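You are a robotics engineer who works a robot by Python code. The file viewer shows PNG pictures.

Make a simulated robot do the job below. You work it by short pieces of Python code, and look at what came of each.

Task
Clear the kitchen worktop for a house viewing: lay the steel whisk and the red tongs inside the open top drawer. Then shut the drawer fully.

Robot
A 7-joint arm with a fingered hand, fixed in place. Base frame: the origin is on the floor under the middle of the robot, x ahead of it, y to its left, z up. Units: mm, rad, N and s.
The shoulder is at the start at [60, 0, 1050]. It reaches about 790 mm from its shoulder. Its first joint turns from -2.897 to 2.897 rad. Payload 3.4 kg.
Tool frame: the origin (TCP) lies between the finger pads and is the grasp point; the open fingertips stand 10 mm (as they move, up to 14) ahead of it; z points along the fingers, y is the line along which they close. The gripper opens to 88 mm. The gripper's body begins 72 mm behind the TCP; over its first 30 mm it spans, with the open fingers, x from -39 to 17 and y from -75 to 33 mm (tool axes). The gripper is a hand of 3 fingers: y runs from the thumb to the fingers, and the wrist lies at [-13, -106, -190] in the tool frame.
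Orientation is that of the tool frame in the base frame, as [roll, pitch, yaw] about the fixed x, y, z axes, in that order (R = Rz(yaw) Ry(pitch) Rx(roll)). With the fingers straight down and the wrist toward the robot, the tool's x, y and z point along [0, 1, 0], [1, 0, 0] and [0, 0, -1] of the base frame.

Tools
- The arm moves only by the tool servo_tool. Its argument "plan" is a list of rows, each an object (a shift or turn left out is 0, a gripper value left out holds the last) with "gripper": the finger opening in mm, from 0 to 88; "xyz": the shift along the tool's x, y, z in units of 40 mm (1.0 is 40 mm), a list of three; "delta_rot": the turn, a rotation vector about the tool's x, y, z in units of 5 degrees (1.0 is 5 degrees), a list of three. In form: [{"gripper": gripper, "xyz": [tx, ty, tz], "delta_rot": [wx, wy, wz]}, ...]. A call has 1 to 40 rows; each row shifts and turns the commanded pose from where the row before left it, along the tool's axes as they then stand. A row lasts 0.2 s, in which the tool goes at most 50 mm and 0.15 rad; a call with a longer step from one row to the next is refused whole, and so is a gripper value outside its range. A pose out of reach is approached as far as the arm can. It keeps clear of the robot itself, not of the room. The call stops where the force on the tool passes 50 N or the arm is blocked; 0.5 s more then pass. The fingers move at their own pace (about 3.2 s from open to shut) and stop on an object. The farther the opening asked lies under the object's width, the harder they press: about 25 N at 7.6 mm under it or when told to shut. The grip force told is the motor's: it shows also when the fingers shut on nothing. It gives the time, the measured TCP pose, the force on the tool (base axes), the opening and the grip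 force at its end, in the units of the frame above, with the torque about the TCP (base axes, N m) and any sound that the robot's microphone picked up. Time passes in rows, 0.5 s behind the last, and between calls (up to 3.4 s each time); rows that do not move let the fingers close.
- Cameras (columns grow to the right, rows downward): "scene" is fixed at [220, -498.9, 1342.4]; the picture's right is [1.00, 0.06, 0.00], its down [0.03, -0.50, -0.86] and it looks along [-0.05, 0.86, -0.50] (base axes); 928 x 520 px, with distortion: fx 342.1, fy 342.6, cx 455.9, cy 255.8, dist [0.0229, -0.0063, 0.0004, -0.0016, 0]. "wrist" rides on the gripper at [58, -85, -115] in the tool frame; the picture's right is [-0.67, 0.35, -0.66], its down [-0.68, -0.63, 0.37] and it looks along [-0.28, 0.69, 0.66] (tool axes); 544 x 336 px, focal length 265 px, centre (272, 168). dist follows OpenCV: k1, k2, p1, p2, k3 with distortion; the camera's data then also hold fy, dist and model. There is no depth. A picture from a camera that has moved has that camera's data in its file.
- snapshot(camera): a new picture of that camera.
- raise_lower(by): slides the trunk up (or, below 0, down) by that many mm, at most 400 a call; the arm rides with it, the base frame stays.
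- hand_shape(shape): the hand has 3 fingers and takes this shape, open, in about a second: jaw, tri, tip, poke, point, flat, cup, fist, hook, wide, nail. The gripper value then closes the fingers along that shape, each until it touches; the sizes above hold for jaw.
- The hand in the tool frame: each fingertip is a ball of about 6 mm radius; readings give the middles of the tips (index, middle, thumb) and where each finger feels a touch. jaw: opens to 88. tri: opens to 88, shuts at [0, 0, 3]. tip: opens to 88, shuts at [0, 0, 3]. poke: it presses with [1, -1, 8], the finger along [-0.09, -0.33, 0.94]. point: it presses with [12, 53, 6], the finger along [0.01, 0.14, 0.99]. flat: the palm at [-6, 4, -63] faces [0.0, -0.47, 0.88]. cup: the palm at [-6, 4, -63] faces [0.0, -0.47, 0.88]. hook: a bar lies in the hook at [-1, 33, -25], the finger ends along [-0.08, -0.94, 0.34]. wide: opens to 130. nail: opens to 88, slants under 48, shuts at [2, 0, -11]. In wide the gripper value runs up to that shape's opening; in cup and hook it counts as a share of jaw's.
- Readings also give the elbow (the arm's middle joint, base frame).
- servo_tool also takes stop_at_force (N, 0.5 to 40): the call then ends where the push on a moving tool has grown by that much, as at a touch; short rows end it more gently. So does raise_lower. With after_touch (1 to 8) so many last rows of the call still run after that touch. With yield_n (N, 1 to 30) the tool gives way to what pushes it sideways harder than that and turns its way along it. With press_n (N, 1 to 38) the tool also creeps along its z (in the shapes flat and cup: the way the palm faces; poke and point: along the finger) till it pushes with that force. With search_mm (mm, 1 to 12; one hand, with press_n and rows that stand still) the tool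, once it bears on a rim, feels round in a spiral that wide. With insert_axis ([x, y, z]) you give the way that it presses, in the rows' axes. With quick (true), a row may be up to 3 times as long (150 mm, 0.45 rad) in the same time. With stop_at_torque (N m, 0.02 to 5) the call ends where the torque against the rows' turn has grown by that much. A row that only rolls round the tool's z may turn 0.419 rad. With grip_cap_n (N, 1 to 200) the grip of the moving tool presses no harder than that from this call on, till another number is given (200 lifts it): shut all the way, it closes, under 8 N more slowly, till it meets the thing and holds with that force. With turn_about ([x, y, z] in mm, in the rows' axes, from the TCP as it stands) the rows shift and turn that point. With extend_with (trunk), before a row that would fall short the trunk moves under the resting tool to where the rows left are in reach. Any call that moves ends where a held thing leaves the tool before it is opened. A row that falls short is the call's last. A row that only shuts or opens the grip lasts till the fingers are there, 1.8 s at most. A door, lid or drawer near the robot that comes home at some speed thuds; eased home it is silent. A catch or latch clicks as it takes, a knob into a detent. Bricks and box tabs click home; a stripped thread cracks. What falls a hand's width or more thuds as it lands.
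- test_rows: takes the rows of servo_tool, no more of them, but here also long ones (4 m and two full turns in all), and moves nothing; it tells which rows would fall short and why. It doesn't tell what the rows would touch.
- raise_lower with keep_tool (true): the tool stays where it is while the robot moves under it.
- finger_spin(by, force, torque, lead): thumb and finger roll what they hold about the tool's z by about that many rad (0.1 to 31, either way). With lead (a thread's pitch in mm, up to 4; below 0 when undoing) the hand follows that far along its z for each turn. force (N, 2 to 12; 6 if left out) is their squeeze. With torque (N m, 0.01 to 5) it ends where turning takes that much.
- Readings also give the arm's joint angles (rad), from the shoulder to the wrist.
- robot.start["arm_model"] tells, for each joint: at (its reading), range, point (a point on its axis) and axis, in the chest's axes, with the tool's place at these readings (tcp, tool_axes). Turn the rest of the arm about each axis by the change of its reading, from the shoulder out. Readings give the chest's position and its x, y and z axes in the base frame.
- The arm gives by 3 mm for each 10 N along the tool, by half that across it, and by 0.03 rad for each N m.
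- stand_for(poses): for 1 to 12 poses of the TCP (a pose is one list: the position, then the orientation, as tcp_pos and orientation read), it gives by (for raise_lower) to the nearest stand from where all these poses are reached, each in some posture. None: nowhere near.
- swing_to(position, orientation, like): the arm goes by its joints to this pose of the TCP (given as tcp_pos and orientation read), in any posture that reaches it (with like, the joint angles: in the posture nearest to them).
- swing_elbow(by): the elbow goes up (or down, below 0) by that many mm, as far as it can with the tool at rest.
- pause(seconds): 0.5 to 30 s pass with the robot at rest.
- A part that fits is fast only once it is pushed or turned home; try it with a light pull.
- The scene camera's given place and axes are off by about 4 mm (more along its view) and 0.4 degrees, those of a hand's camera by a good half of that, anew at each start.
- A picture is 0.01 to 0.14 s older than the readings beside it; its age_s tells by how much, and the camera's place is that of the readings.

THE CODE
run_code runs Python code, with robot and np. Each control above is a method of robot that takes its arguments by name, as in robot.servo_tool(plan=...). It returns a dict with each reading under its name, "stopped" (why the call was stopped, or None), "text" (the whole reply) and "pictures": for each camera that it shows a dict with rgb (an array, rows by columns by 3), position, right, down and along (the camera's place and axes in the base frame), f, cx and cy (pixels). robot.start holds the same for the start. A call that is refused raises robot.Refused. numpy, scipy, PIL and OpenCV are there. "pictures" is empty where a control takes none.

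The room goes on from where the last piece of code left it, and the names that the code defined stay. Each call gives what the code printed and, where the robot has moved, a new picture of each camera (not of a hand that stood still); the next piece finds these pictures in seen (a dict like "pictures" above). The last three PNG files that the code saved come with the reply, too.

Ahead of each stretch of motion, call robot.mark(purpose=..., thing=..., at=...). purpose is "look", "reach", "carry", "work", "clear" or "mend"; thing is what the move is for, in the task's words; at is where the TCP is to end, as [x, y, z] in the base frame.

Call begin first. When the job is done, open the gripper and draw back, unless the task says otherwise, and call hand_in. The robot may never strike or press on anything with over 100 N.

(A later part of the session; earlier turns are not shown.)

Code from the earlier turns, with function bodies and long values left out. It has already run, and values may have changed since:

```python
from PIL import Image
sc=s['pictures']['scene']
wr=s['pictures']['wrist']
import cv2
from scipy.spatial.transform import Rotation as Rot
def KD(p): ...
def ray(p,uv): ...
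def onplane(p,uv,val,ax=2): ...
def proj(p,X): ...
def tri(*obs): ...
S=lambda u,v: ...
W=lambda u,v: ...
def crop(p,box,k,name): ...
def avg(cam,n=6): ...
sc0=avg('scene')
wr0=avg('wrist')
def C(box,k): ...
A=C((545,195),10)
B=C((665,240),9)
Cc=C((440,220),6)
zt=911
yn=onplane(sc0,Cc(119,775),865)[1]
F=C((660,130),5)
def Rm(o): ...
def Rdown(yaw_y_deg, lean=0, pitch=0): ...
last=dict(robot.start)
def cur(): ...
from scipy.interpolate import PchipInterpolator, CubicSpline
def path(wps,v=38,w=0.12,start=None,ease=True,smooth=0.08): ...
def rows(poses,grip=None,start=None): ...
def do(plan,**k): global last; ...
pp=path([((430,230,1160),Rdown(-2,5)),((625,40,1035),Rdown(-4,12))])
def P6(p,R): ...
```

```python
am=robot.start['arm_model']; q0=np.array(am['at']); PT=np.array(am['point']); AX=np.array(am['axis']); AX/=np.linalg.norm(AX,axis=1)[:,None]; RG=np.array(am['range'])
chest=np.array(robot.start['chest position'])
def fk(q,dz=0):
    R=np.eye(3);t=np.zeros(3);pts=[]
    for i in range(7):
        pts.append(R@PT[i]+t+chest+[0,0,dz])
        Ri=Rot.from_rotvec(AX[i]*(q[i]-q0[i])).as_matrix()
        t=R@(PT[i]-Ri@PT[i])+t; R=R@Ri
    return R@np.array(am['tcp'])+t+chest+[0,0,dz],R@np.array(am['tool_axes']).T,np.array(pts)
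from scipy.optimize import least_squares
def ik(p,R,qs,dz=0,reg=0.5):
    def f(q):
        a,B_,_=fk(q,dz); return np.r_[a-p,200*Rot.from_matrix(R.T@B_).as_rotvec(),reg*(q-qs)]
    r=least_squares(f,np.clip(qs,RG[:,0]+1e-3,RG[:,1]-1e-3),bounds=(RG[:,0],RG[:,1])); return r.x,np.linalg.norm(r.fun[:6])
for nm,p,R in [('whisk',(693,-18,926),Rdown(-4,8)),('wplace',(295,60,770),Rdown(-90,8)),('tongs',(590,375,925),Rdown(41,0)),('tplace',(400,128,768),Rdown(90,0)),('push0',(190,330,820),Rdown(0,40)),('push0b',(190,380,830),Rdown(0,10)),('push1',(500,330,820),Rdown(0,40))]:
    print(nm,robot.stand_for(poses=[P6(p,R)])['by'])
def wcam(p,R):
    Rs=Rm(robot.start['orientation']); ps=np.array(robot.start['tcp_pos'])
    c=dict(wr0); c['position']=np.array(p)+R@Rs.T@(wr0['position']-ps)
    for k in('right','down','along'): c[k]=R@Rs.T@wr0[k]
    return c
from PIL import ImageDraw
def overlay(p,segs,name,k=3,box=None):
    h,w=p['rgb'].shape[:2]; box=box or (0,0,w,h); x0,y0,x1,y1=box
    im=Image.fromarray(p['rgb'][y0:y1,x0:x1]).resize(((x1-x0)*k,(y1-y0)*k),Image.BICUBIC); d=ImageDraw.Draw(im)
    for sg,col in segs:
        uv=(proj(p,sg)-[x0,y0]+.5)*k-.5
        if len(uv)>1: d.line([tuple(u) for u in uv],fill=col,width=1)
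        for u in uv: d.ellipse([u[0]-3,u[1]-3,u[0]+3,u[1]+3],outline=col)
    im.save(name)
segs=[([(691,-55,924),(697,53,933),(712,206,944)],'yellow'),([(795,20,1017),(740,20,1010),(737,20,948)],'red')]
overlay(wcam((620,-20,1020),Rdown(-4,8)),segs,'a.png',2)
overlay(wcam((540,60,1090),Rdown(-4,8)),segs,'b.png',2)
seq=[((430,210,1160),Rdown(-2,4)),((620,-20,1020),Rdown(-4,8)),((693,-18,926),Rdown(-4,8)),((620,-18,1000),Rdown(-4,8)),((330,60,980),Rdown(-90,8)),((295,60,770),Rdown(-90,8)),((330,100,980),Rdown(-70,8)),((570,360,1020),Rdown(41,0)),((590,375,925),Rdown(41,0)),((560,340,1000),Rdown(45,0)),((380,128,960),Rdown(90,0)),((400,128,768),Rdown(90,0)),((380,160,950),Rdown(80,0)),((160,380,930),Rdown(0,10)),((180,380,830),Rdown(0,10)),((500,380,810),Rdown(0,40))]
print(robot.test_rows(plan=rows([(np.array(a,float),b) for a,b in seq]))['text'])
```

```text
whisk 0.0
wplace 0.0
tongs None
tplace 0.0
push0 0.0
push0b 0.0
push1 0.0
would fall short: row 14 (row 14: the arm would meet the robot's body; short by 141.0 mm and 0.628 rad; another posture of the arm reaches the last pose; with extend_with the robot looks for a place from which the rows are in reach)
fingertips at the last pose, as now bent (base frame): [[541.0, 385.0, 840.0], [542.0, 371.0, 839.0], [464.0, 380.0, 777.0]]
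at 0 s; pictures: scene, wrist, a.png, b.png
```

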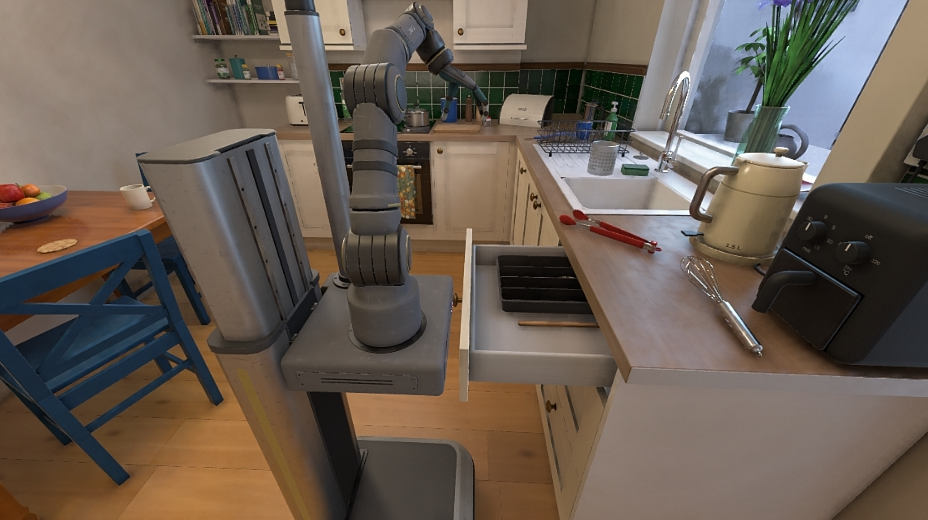

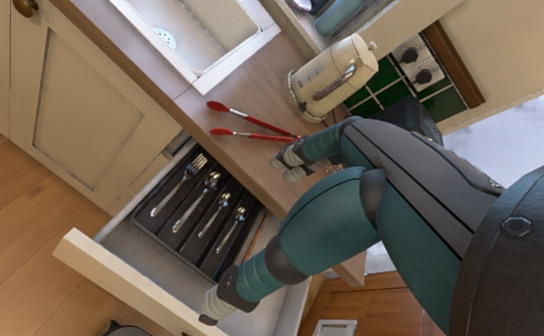

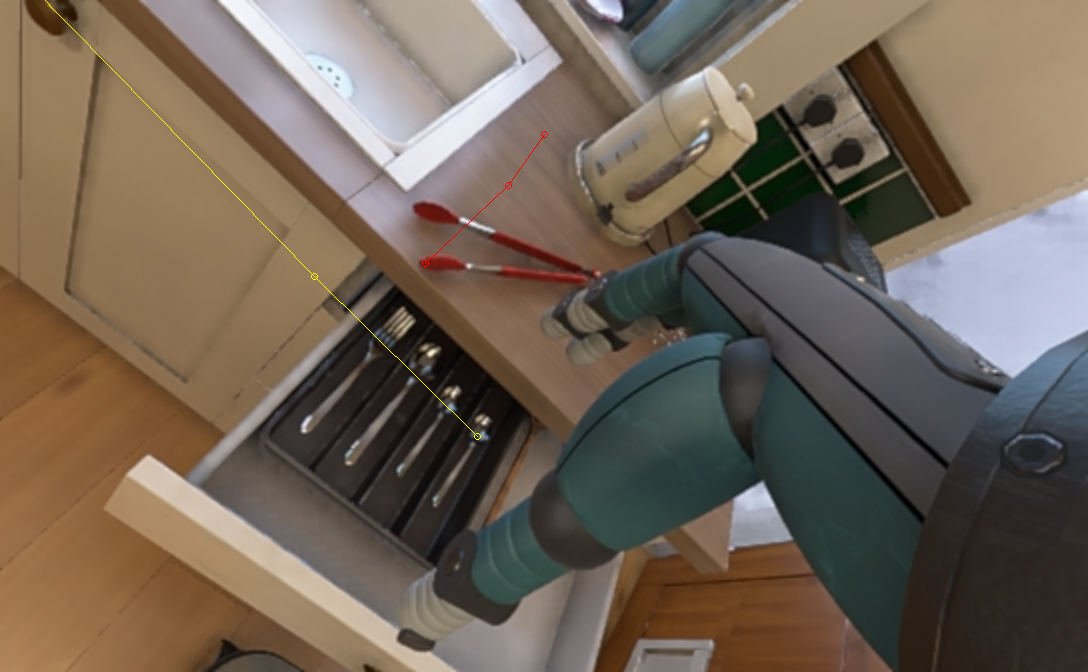

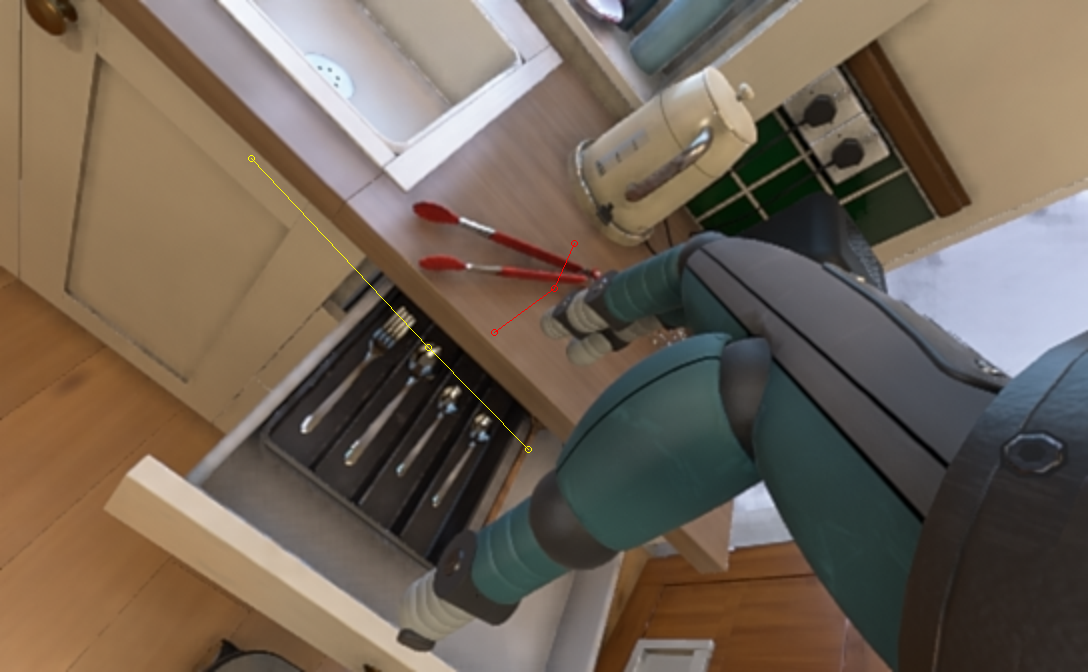

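```python
robot.mark(purpose='reach',thing='steel whisk',at=[693,-15,926])
pp=path([((420,190,1150),Rdown(-2,4)),((625,-15,1015),Rdown(-4,8))])
r=do(rows(pp,grip=46))
sc1=avg('scene'); wr1=avg('wrist')
overlay(wr1,segs,'a.png',3); overlay(sc1,segs,'b.png',5,(560,130,860,380))
```

```text
time: 4.5
tcp_pos: [626.7, -13.9, 1013.8]
orientation: [3.004, -0.002, 1.508]
wrist_force: [1.1, 0.3, -0.7]
ft_torque: [0.03, 0.01, 0.0]
width: 45.2
gripper_force: 0.0
shape: jaw
fingertips: [[4.0, 29.4, 3.2], [-9.0, 29.2, 3.3], [-0.2, -30.2, 1.8]]
joint angles: [-0.426, 0.475, -0.609, 1.555, 0.572, 0.44, -0.382]
elbow: [199.5, 40.9, 1270.8]
joints allow a turn about the tool's z of: [1.571, -1.396]
trunk travel left (down, up): [-523.0, 67.0]
chest position: [-0.1, 0.9, 1048.9]
chest axes: [[1.0, 0.0, 0.0], [0.0, 1.0, -0.0005], [0.0, 0.0005, 1.0]]
at 4 s; pictures: scene, wrist, a.png, b.png
```

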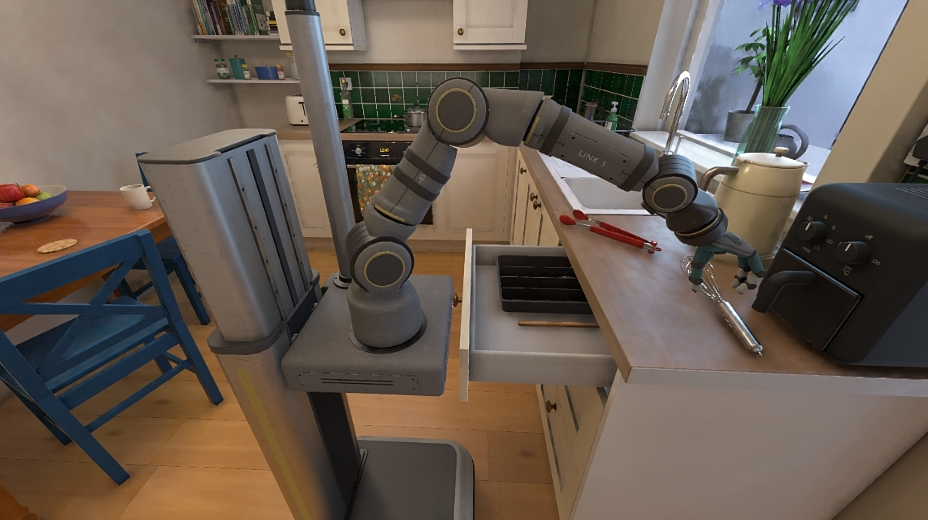

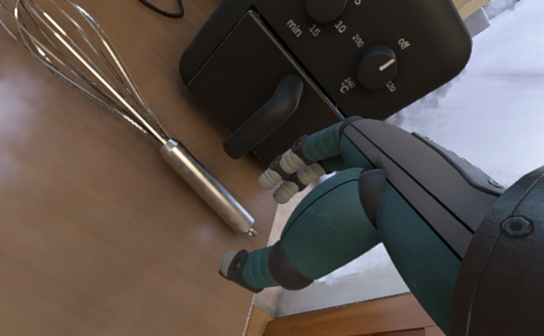

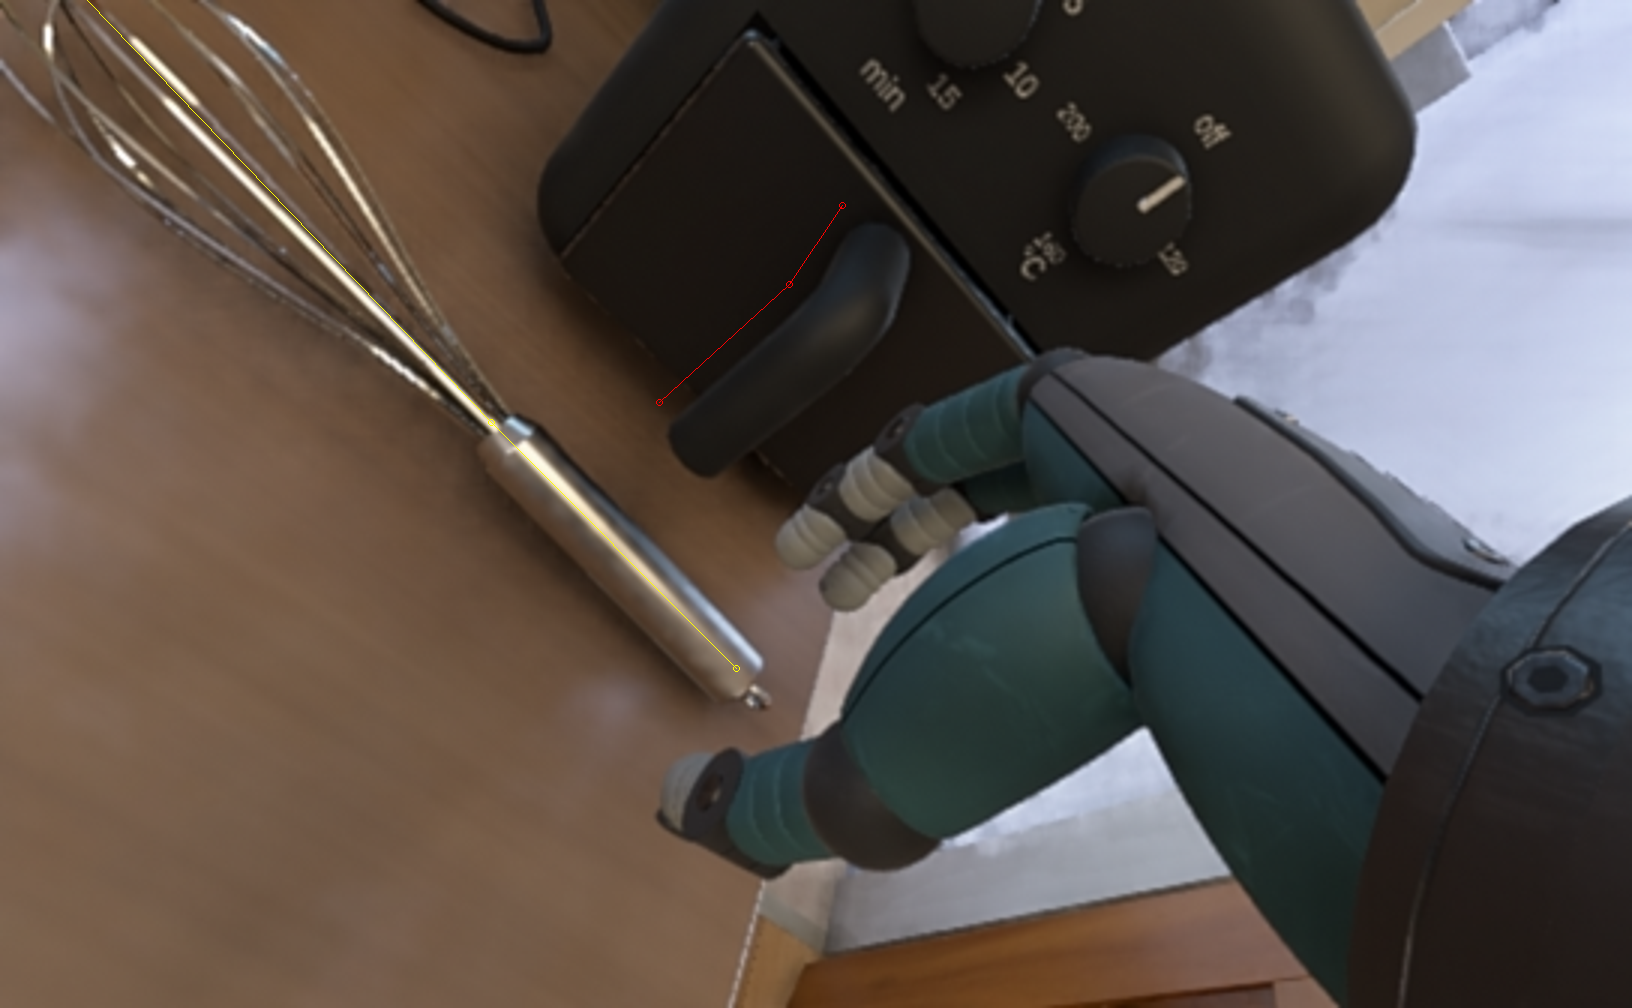

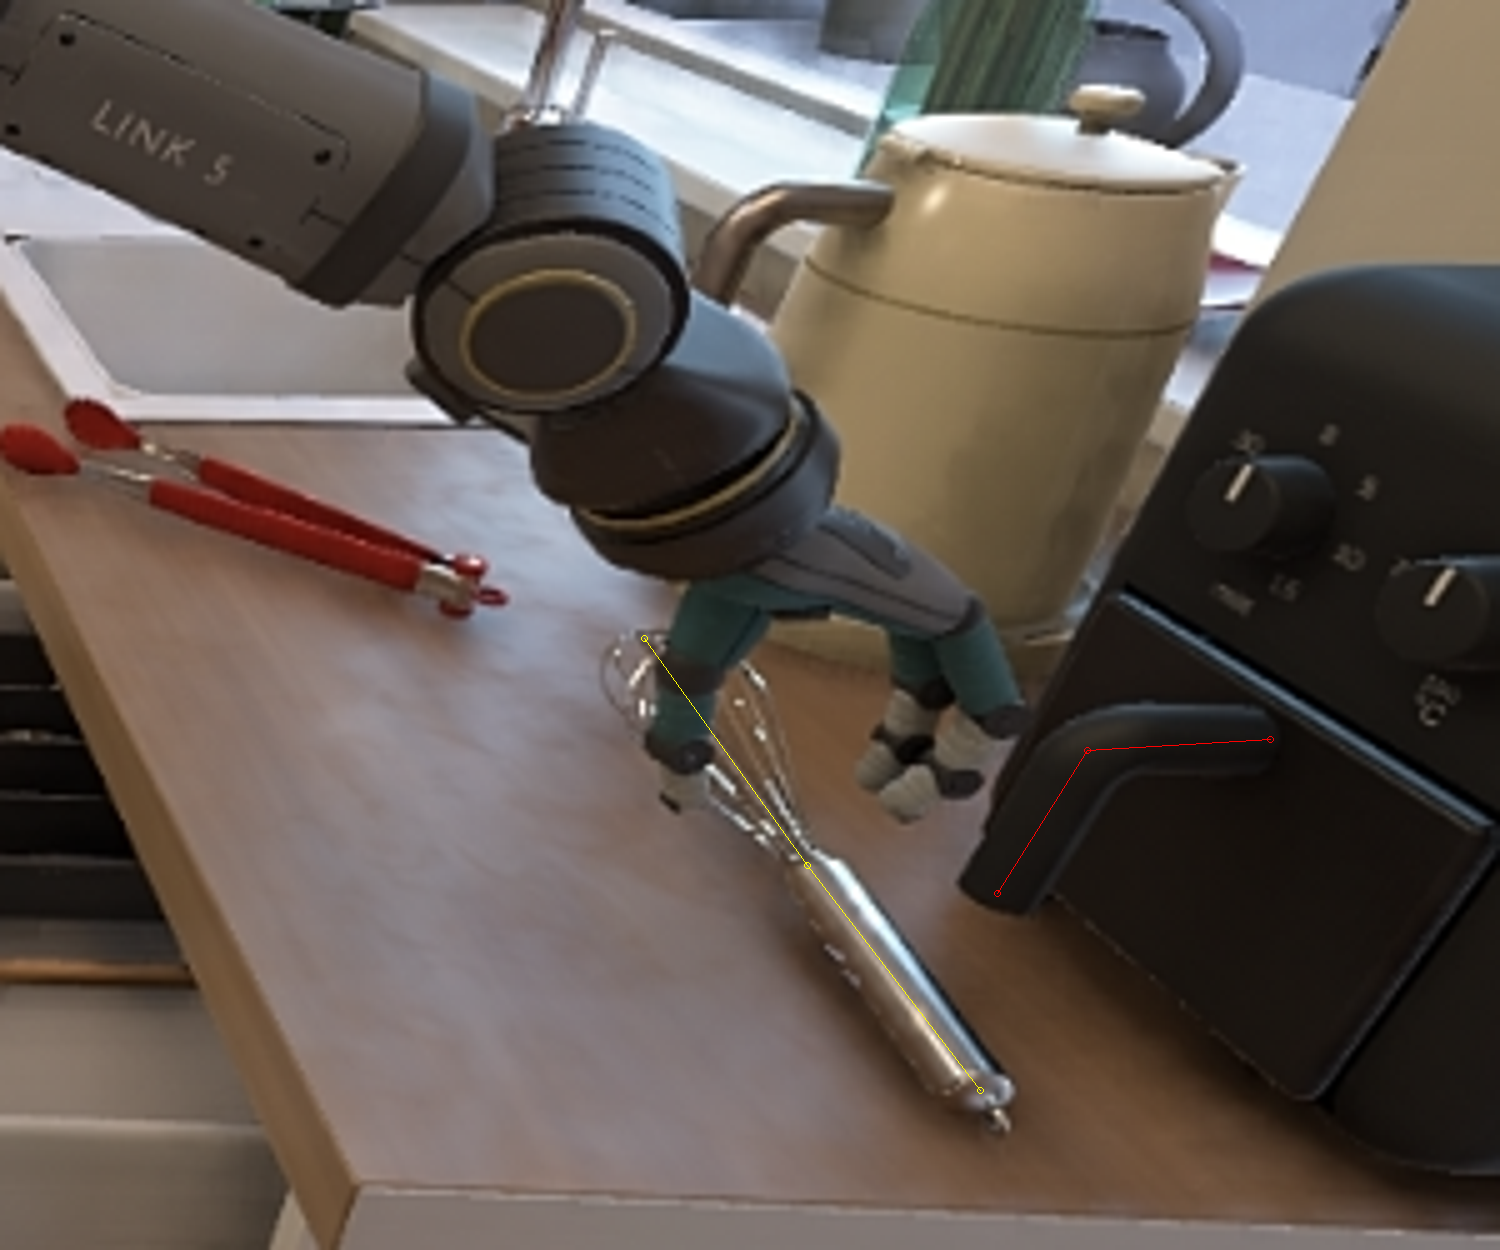

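```python
G=C((560,130),5)
print('fryer h bottom',tri((sc1,G(997,893)),(wr1,W(695,450))))
print('fryer h root',tri((sc1,G(1265,738)),(wr1,W(880,252))))
print('fryer h bend',tri((sc1,G(1085,755)),(wr1,W(845,325))))
print('basket corner',tri((sc1,G(1122,596)),(wr1,W(752,35))))
print('knob mark',tri((sc1,G(1431,603)),(wr1,W(1143,207))))
print('whisk ring',tri((sc1,G(996,1120)),(wr1,W(757,698))))
print('whisk end',tri((sc1,G(985,1095)),(wr1,W(742,686))))
print('whisk neck',tri((sc1,G(808,868)),(wr1,W(502,430))))
print('table end edge',onplane(wr1,W(830,615),911),onplane(wr1,W(730,1000),911),onplane(sc1,G(360,1187),911),onplane(sc1,G(1200,1227),911))
p,R=cur()
tips=np.array(last['fingertips'])@R.T+p
print(tips)
print('scene tips',(proj(sc1,tips)-[560,130]+.5)*5-.5); print('wrist tips',(proj(wr1,tips)+.5)*3-.5)
overlay(sc1,[([t],'red') for t in tips]+[([p+R@np.array([-15,y,z]) for y in (0,20,30,40,50)],'yellow') for z in (-15,-30,-45,-60)],'a.png',12,(675,215,785,310))
overlay(wr1,[([t],'red') for t in tips],'b.png',5,(140,80,380,310))
```

```text
fryer h bottom (array([720.137,   4.442, 959.222]), [1.5, 1.5])
fryer h root (array([ 775.241,    4.274, 1025.406]), [1.9, 1.9])
fryer h bend (array([ 724.271,    4.091, 1020.043]), [1.4, 1.4])
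basket corner (array([ 775.503,   73.668, 1039.156]), [2.4, 2.4])
knob mark (array([ 760.546,  -29.282, 1094.001]), [2.0, 2.0])
whisk ring (array([687.808, -67.108, 923.04 ]), [0.3, 0.3])
whisk end (array([687.288, -59.281, 925.574]), [1.5, 1.5])
whisk neck (array([695.044,  49.611, 934.843]), [0.6, 0.6])
table end edge [755.768 -95.244 911.   ] [608.096 -97.509 911.   ] [479.744 -97.103 911.   ] [733.417 -96.719 911.   ]
[[ 656.454  -11.765 1014.671]
 [ 655.454  -24.727 1014.518]
 [ 597.079  -12.226 1007.874]]
scene tips [[897.463 785.415]
 [920.8   809.292]
 [700.807 796.793]]
wrist tips [[814.243 535.8  ]
 [852.91  576.101]
 [710.432 786.564]]
at 4 s; pictures: a.png, b.png
```

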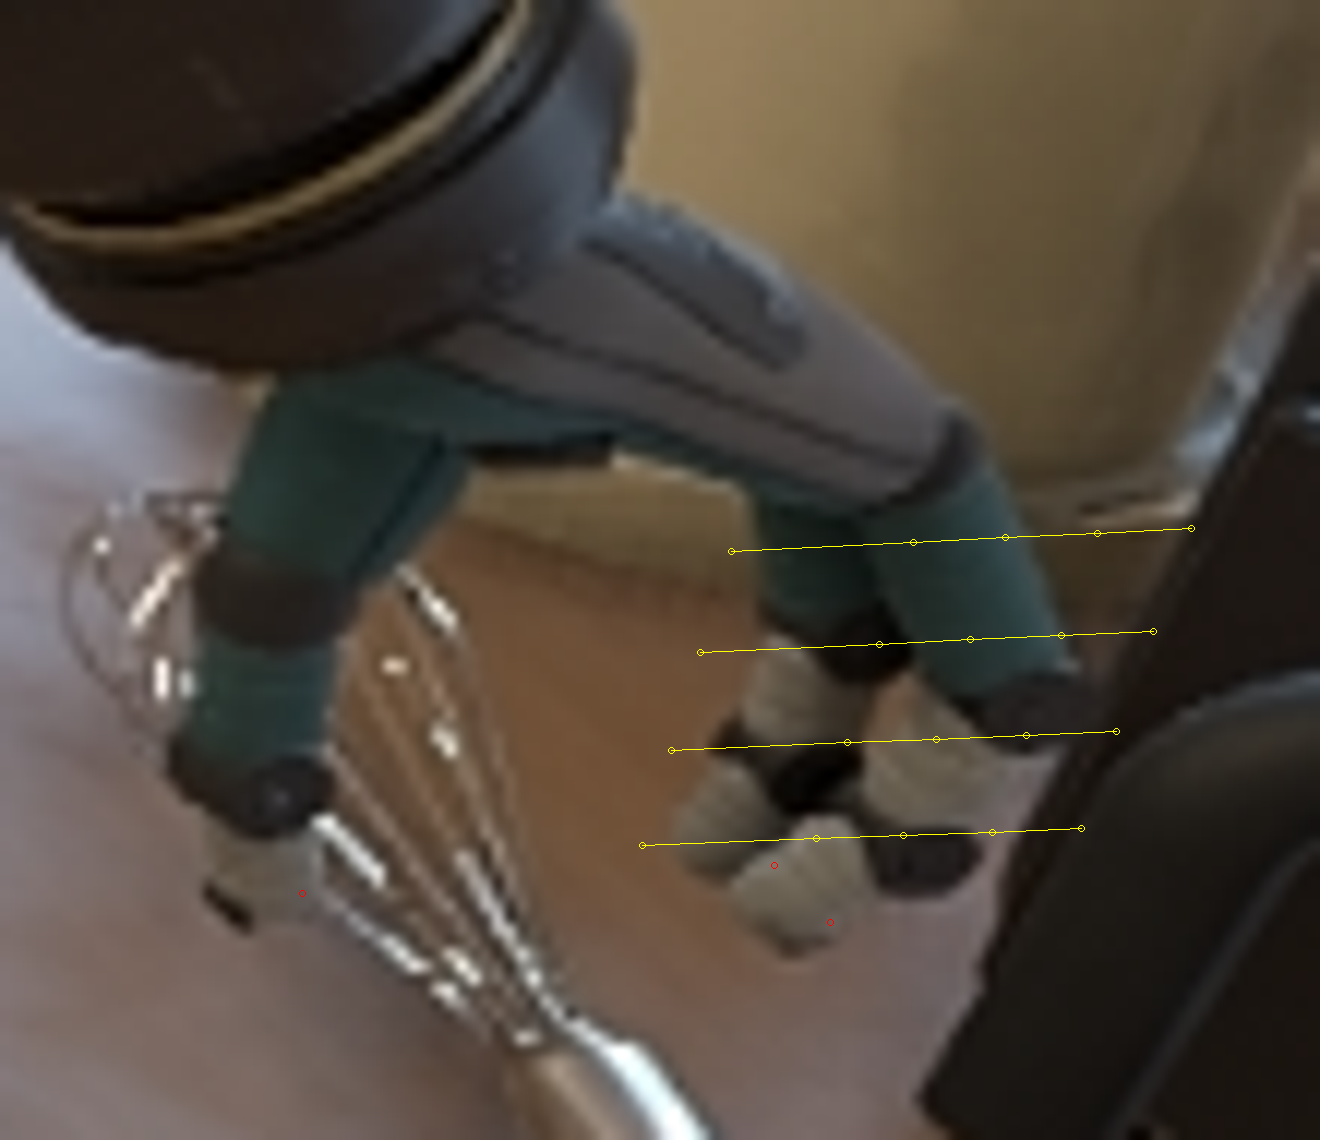

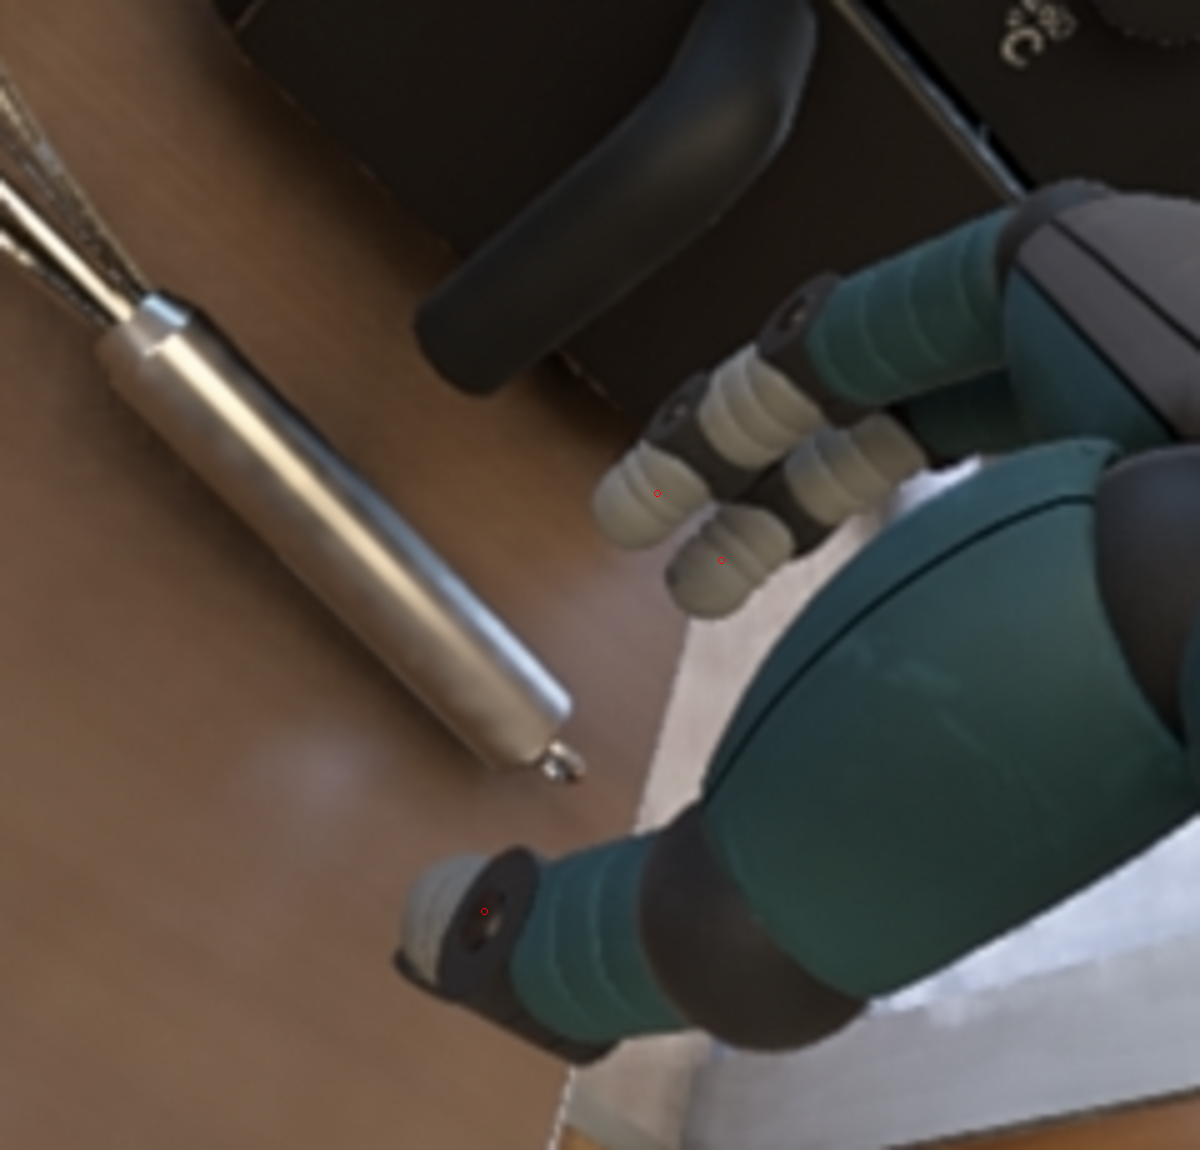

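```python
H=C((675,215),12); J=C((140,80),5); K3=C((130,0),3); W4=C((0,100),4)
p1,R1=cur(); tips1=np.array(last['fingertips'])@R1.T+p1
ps0=np.array(robot.start['tcp_pos']); Rs0=Rm(robot.start['orientation']); tips0=np.array(robot.start['fingertips'])@Rs0.T+ps0
for q in (sc0,sc1): q['cam']='s'
for q in (wr0,wr1): q['cam']='w'
known=[(sc1,H(722,835),tips1[0],1),(sc1,H(788,900),tips1[1],1),(sc1,H(262,875),tips1[2],1),
       (wr1,J(636,505),tips1[0],1.5),(wr1,J(710,574),tips1[1],1.5),(wr1,J(465,920),tips1[2],3),
       (sc0,K3(943,353),tips0[2],1)]
pts={'tipn':[(sc0,A(143,225)),(wr0,W4(838,126))],'tipf':[(sc0,A(283,172)),(wr0,W4(826,16))],
 'redf':[(sc0,A(552,290)),(wr0,W4(986,70))],'redn':[(sc0,A(452,335)),(wr0,W4(1002,143))],
 'fo':[(sc0,Cc(160,50)),(wr0,W4(254,549))],'fi':[(sc0,Cc(192,50)),(wr0,W4(297,509))],
 'wc':[(sc0,S(806,866)),(wr0,W4(1455,740))],'wcb':[(sc0,S(785,930)),(wr0,W4(1402,745))],
 'fhb':[(sc1,G(997,893)),(wr1,W(695,450))],'fhr':[(sc1,G(1265,738)),(wr1,W(880,252))],'fhm':[(sc1,G(1085,755)),(wr1,W(845,325))],
 'bc':[(sc1,G(1122,596)),(wr1,W(752,35))],'km':[(sc1,G(1431,603)),(wr1,W(1143,207))],'km2':[(sc1,G(1449,570)),(wr1,W(1181,181))],
 'ring':[(sc1,G(996,1120)),(wr1,J(562,762))],'wend':[(sc1,G(985,1095)),(wr1,J(535,738))],'neck':[(sc1,G(808,868)),(wr1,J(135,318))]}
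def adj(p,x):
    x=x[:6] if p['cam']=='s' else x[6:12]
    M=np.c_[p['right'],p['down'],p['along']]; M2=M@Rot.from_rotvec(np.radians(x[3:6])).as_matrix()
    c=dict(p); c['position']=p['position']+M@x[:3]; c['right'],c['down'],c['along']=M2.T; return c
def bundle():
    global XC,PX
    names=list(pts); X0=np.concatenate([tri(*pts[n])[0] for n in names])
    def f(x):
        r=[x[:12]/np.array([4,4,6,.4,.4,.4,2.2,2.2,3,.25,.25,.25])]
        for p,uv,X,s in known: r.append((proj(adj(p,x),X)[0]-uv)/s)
        for i,n in enumerate(names):
            for p,uv in pts[n]: r.append((proj(adj(p,x),x[12+3*i:15+3*i])[0]-uv)/(0.7 if p['cam']=='s' else 1.0))
        return np.concatenate(r)
    r=least_squares(f,np.r_[np.zeros(12),X0],loss='soft_l1'); XC=r.x[:12]; PX={n:r.x[12+3*i:15+3*i] for i,n in enumerate(names)}
    print('cam',XC,'rms',np.sqrt(np.mean(r.fun[12:]**2)))
    for n in names: print(n,PX[n])
bundle()
a_=lambda p:adj(p,XC)
for n,u,v in [('iDIP',(790,760),(700,435)),('iPIP',(835,630),(825,345)),('mDIP',(915,850),(790,505)),('mPIP',(1020,705),(925,425)),('tIP',(250,775),(515,925)),('tMCP',(275,595),(765,925))]:
    X,e=tri((a_(sc1),H(*u)),(a_(wr1),J(*v))); print(n,R1.T@(X-p1),e)
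```

```text
cam [ 0.764  0.695 -5.043  0.045  0.085  0.319  2.137 -1.49  -0.609  0.006
 -0.016  0.077] rms 0.642973943475034
tipn [477.891 456.491 925.856]
tipf [528.986 499.171 925.158]
redf [587.644 418.194 925.73 ]
redn [550.509 385.305 926.948]
fo [201.281 496.527 866.059]
fi [218.478 496.768 866.322]
wc [481.728 -99.315 910.647]
wcb [482.741 -98.406 871.535]
fhb [727.165   2.708 955.722]
fhr [ 782.855    2.312 1023.72 ]
fhm [ 729.083    3.009 1021.322]
bc [ 784.663   73.657 1037.025]
km [ 766.707  -32.186 1094.049]
km2 [ 765.827  -32.14  1104.952]
ring [692.868 -70.119 920.186]
wend [693.301 -61.756 921.96 ]
neck [702.1    49.515 930.591]
iDIP [ 6.421 35.012 -8.105] [0.3, 0.3]
iPIP [  7.626  36.938 -29.085] [0.8, 0.8]
mDIP [-11.539  40.805  -5.598] [0.2, 0.2]
mPIP [-12.02   46.49  -27.704] [1.0, 1.0]
tIP [  2.33  -33.747 -12.792] [0.3, 0.3]
tMCP [  0.158 -36.922 -43.659] [0.0, 0.0]
at 4 s; pictures: none, as the robot has not moved
```

```python
HAND=[((4,29,3),6),((6.4,35,-8),7),((7,36,-18),7),((7.6,37,-29),8),((8,30,-47),9),((8,22,-65),10),((-9,29,3),6),((-11.5,41,-6),7),((-12,46,-28),8),((-13,35,-47),9),((-14,24,-65),10),((0,-30,2),7),((2,-34,-13),9),((0,-37,-44),11),((0,-35,-65),14),((-5,0,-80),22),((-5,-30,-95),24),((-13,-55,-120),45),((-13,-106,-190),50),((58,-85,-115),25)]
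def segd(X,a,b):
    a=np.array(a,float);b=np.array(b,float);t=np.clip((X-a)@(b-a)/((b-a)@(b-a)),0,1);return np.linalg.norm(X-a-t*(b-a))
def clr_fry(p,R): return min(min(segd(p+R@np.array(c),PX['fhb'],PX['fhm']),segd(p+R@np.array(c),PX['fhm'],PX['fhr']))-13-r for c,r in HAND)
Rg=Rdown(-4.5,4,16); pg=np.array([696.2,-23,926.5])
pp=path([(pg-72*Rg[:,2]+[-22,0,0],Rdown(-4.5,5,13)),(pg-26*Rg[:,2],Rg)],v=22,w=.07)
print([round(clr_fry(*q),1) for q in pp+[(pg,Rg)]])
if min(clr_fry(*q) for q in pp)>5:
    r=do(rows(pp))
    sc2=avg('scene'); wr2=avg('wrist'); sc2['cam']='s'; wr2['cam']='w'
    p,R=cur(); ft=np.array(last['fingertips'])
    segs=[([PX['wend'],PX['neck']],'yellow'),([PX['fhb'],PX['fhm'],PX['fhr']],'red')]+[([p+R@t,pg+Rg@t],'cyan') for t in ft]
    overlay(a_(wr2),segs,'a.png',3); overlay(a_(sc2),segs,'b.png',8,(670,230,830,370))
```

```text
[np.float64(46.9), np.float64(42.2), np.float64(37.9), np.float64(34.0), np.float64(28.7), np.float64(21.7), np.float64(15.5), np.float64(12.2), np.float64(8.6)]
time: 6.6
tcp_pos: [692.8, -32.5, 951.2]
orientation: [3.066, -0.281, 1.485]
wrist_force: [0.6, 0.0, 0.2]
ft_torque: [-0.03, -0.01, 0.01]
width: 45.2
gripper_force: 0.1
shape: jaw
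fingertips: [[4.0, 29.4, 3.2], [-9.0, 29.2, 3.3], [-0.2, -30.2, 1.8]]
joint angles: [-0.033, 0.841, -0.344, 1.127, 0.902, 0.618, -0.515]
elbow: [276.0, -5.0, 1199.5]
joints allow a turn about the tool's z of: [1.047, -0.698]
trunk travel left (down, up): [-523.0, 67.0]
chest position: [-0.0, 0.9, 1048.9]
chest axes: [[1.0, 0.0, -0.0001], [0.0, 1.0, -0.0004], [0.0001, 0.0004, 1.0]]
at 7 s; pictures: scene, wrist, a.png, b.png
```

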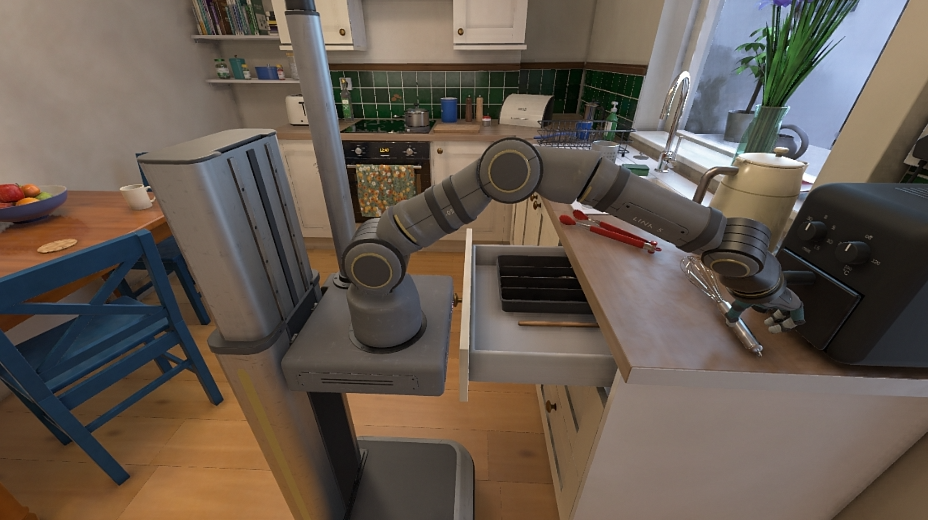

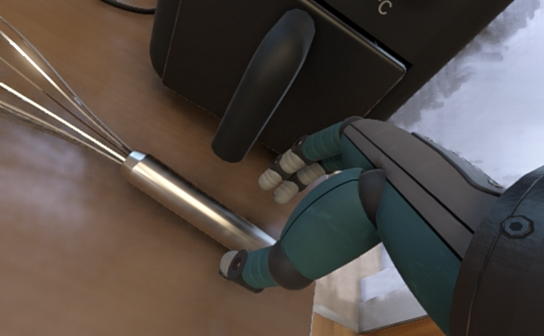

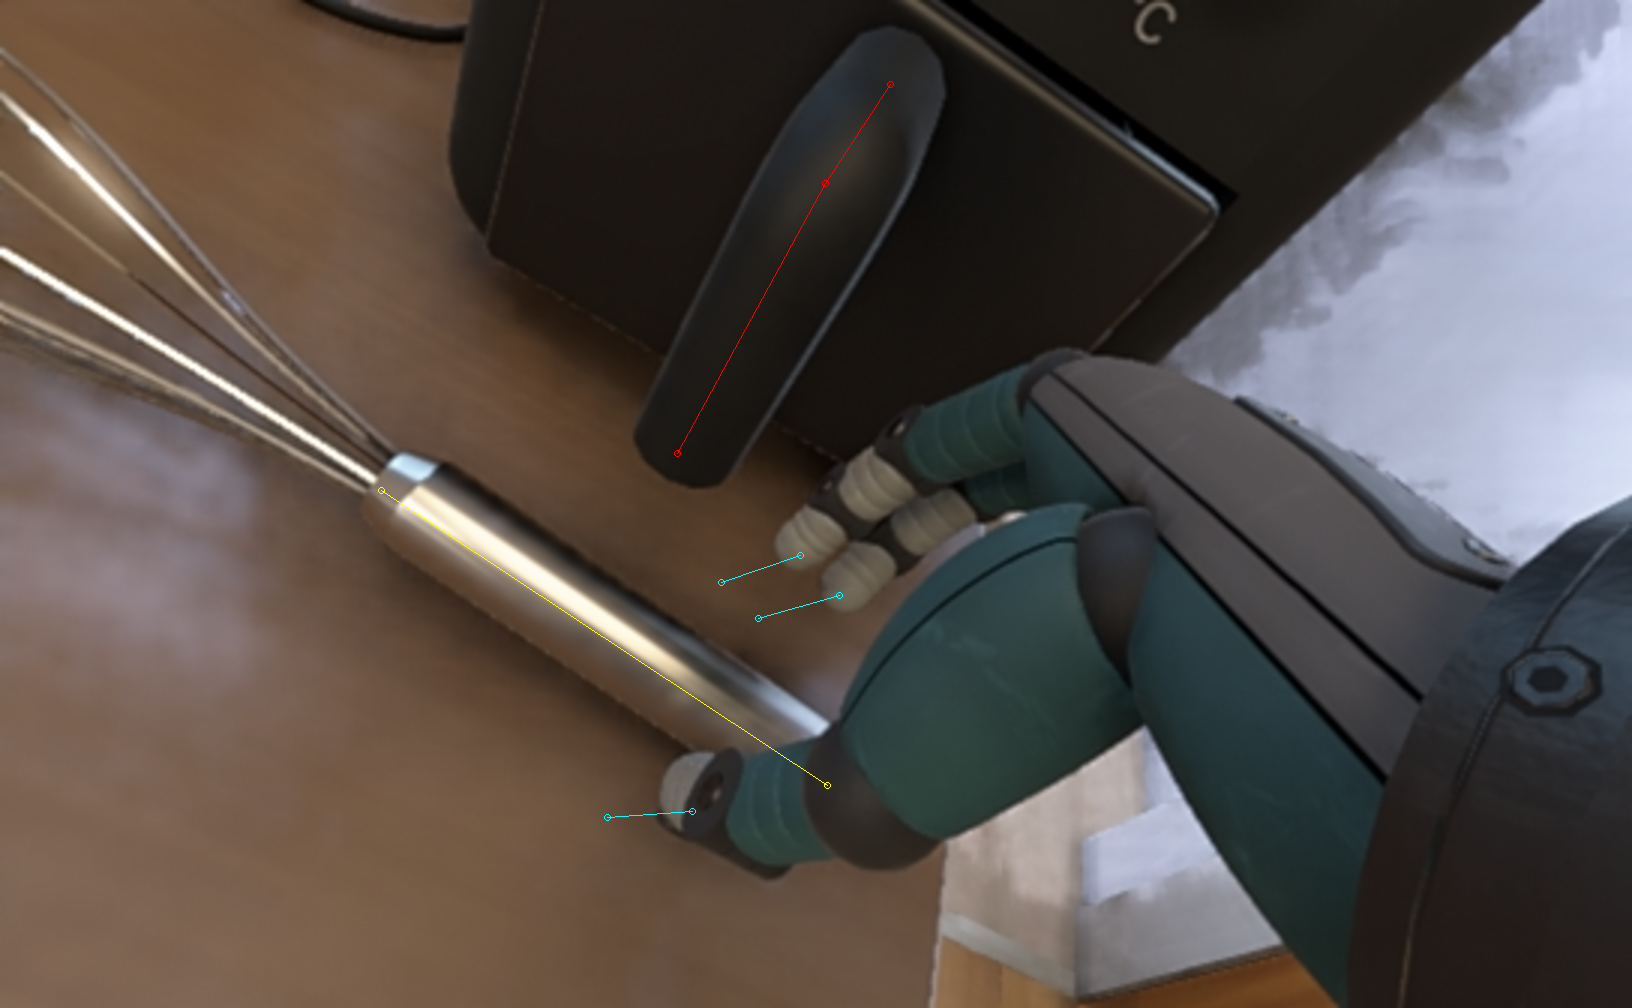

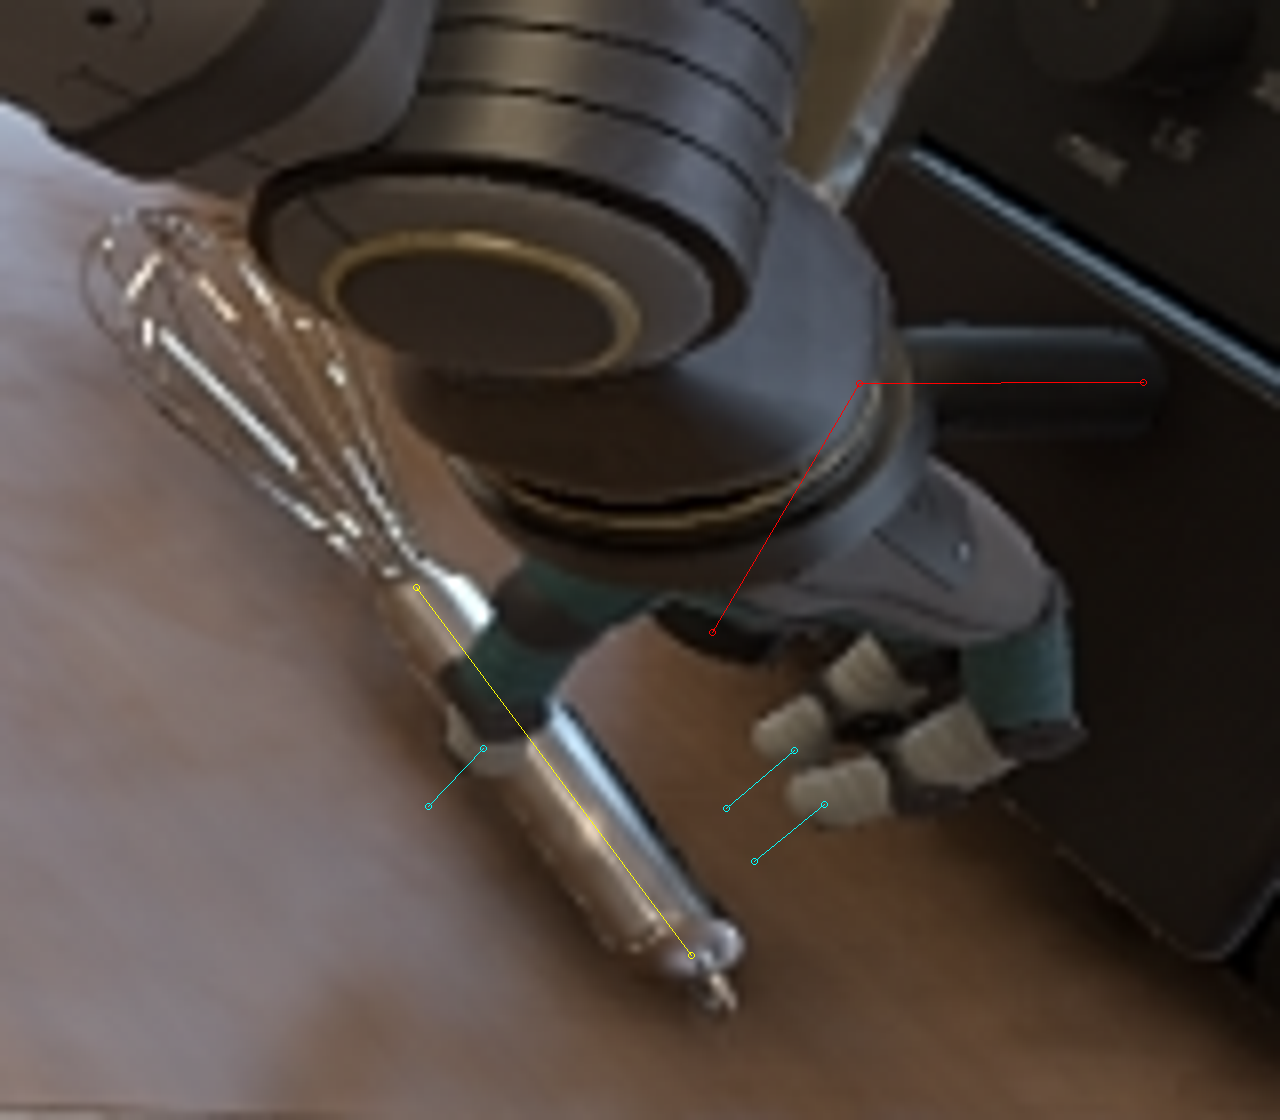

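```python
pp=path([(pg+[0,0,-0.5],Rg)],v=10,ease=False)
r=do(rows(pp),stop_at_force=5)
if r['stopped'] is None:
    r=do([{'gripper':8},{'gripper':8},{'gripper':8}])
sc3=avg('scene',3); wr3=avg('wrist',3); sc3['cam']='s'; wr3['cam']='w'
crop(wr3,(80,80,400,330),4,'a.png'); crop(sc3,(670,230,830,370),7,'b.png')
```

```text
time: 8.1
tcp_pos: [697.2, -22.4, 925.8]
orientation: [3.077, -0.279, 1.49]
wrist_force: [0.5, 0.2, 0.5]
ft_torque: [0.02, -0.02, 0.03]
width: 45.2
gripper_force: 0.2
shape: jaw
fingertips: [[4.0, 29.4, 3.2], [-9.0, 29.2, 3.3], [-0.2, -30.2, 1.8]]
joint angles: [-0.054, 0.897, -0.356, 1.112, 0.953, 0.597, -0.546]
elbow: [285.1, -3.6, 1187.4]
joints allow a turn about the tool's z of: [1.047, -0.698]
trunk travel left (down, up): [-523.0, 67.0]
chest position: [0.1, 0.9, 1049.0]
chest axes: [[1.0, 0.0, -0.0002], [0.0, 1.0, -0.0005], [0.0002, 0.0005, 1.0]]
time: 10.4
tcp_pos: [697.2, -22.6, 925.6]
orientation: [3.077, -0.279, 1.492]
wrist_force: [-0.3, -0.4, 0.9]
mean force: [0.01, 0.12, -0.1]
ft_torque: [-0.01, 0.0, 0.04]
width: 15.2
gripper_force: 23.3
shape: jaw
fingertips: [[1.3, 12.6, 3.1], [-8.5, 13.2, 2.9], [-0.3, -14.0, 2.2]]
touch: [[2.4, 9.8, 3.5], [-8.7, 9.8, 2.6], [-1.0, -10.3, 2.1]]
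joint angles: [-0.054, 0.899, -0.356, 1.112, 0.953, 0.597, -0.548]
elbow: [285.1, -3.6, 1187.4]
joints allow a turn about the tool's z of: [1.047, -0.698]
trunk travel left (down, up): [-523.0, 67.0]
chest position: [0.1, 0.9, 1049.0]
chest axes: [[1.0, 0.0, -0.0002], [0.0, 1.0, -0.0005], [0.0002, 0.0005, 1.0]]
at 10 s; pictures: scene, wrist, a.png, b.png
```

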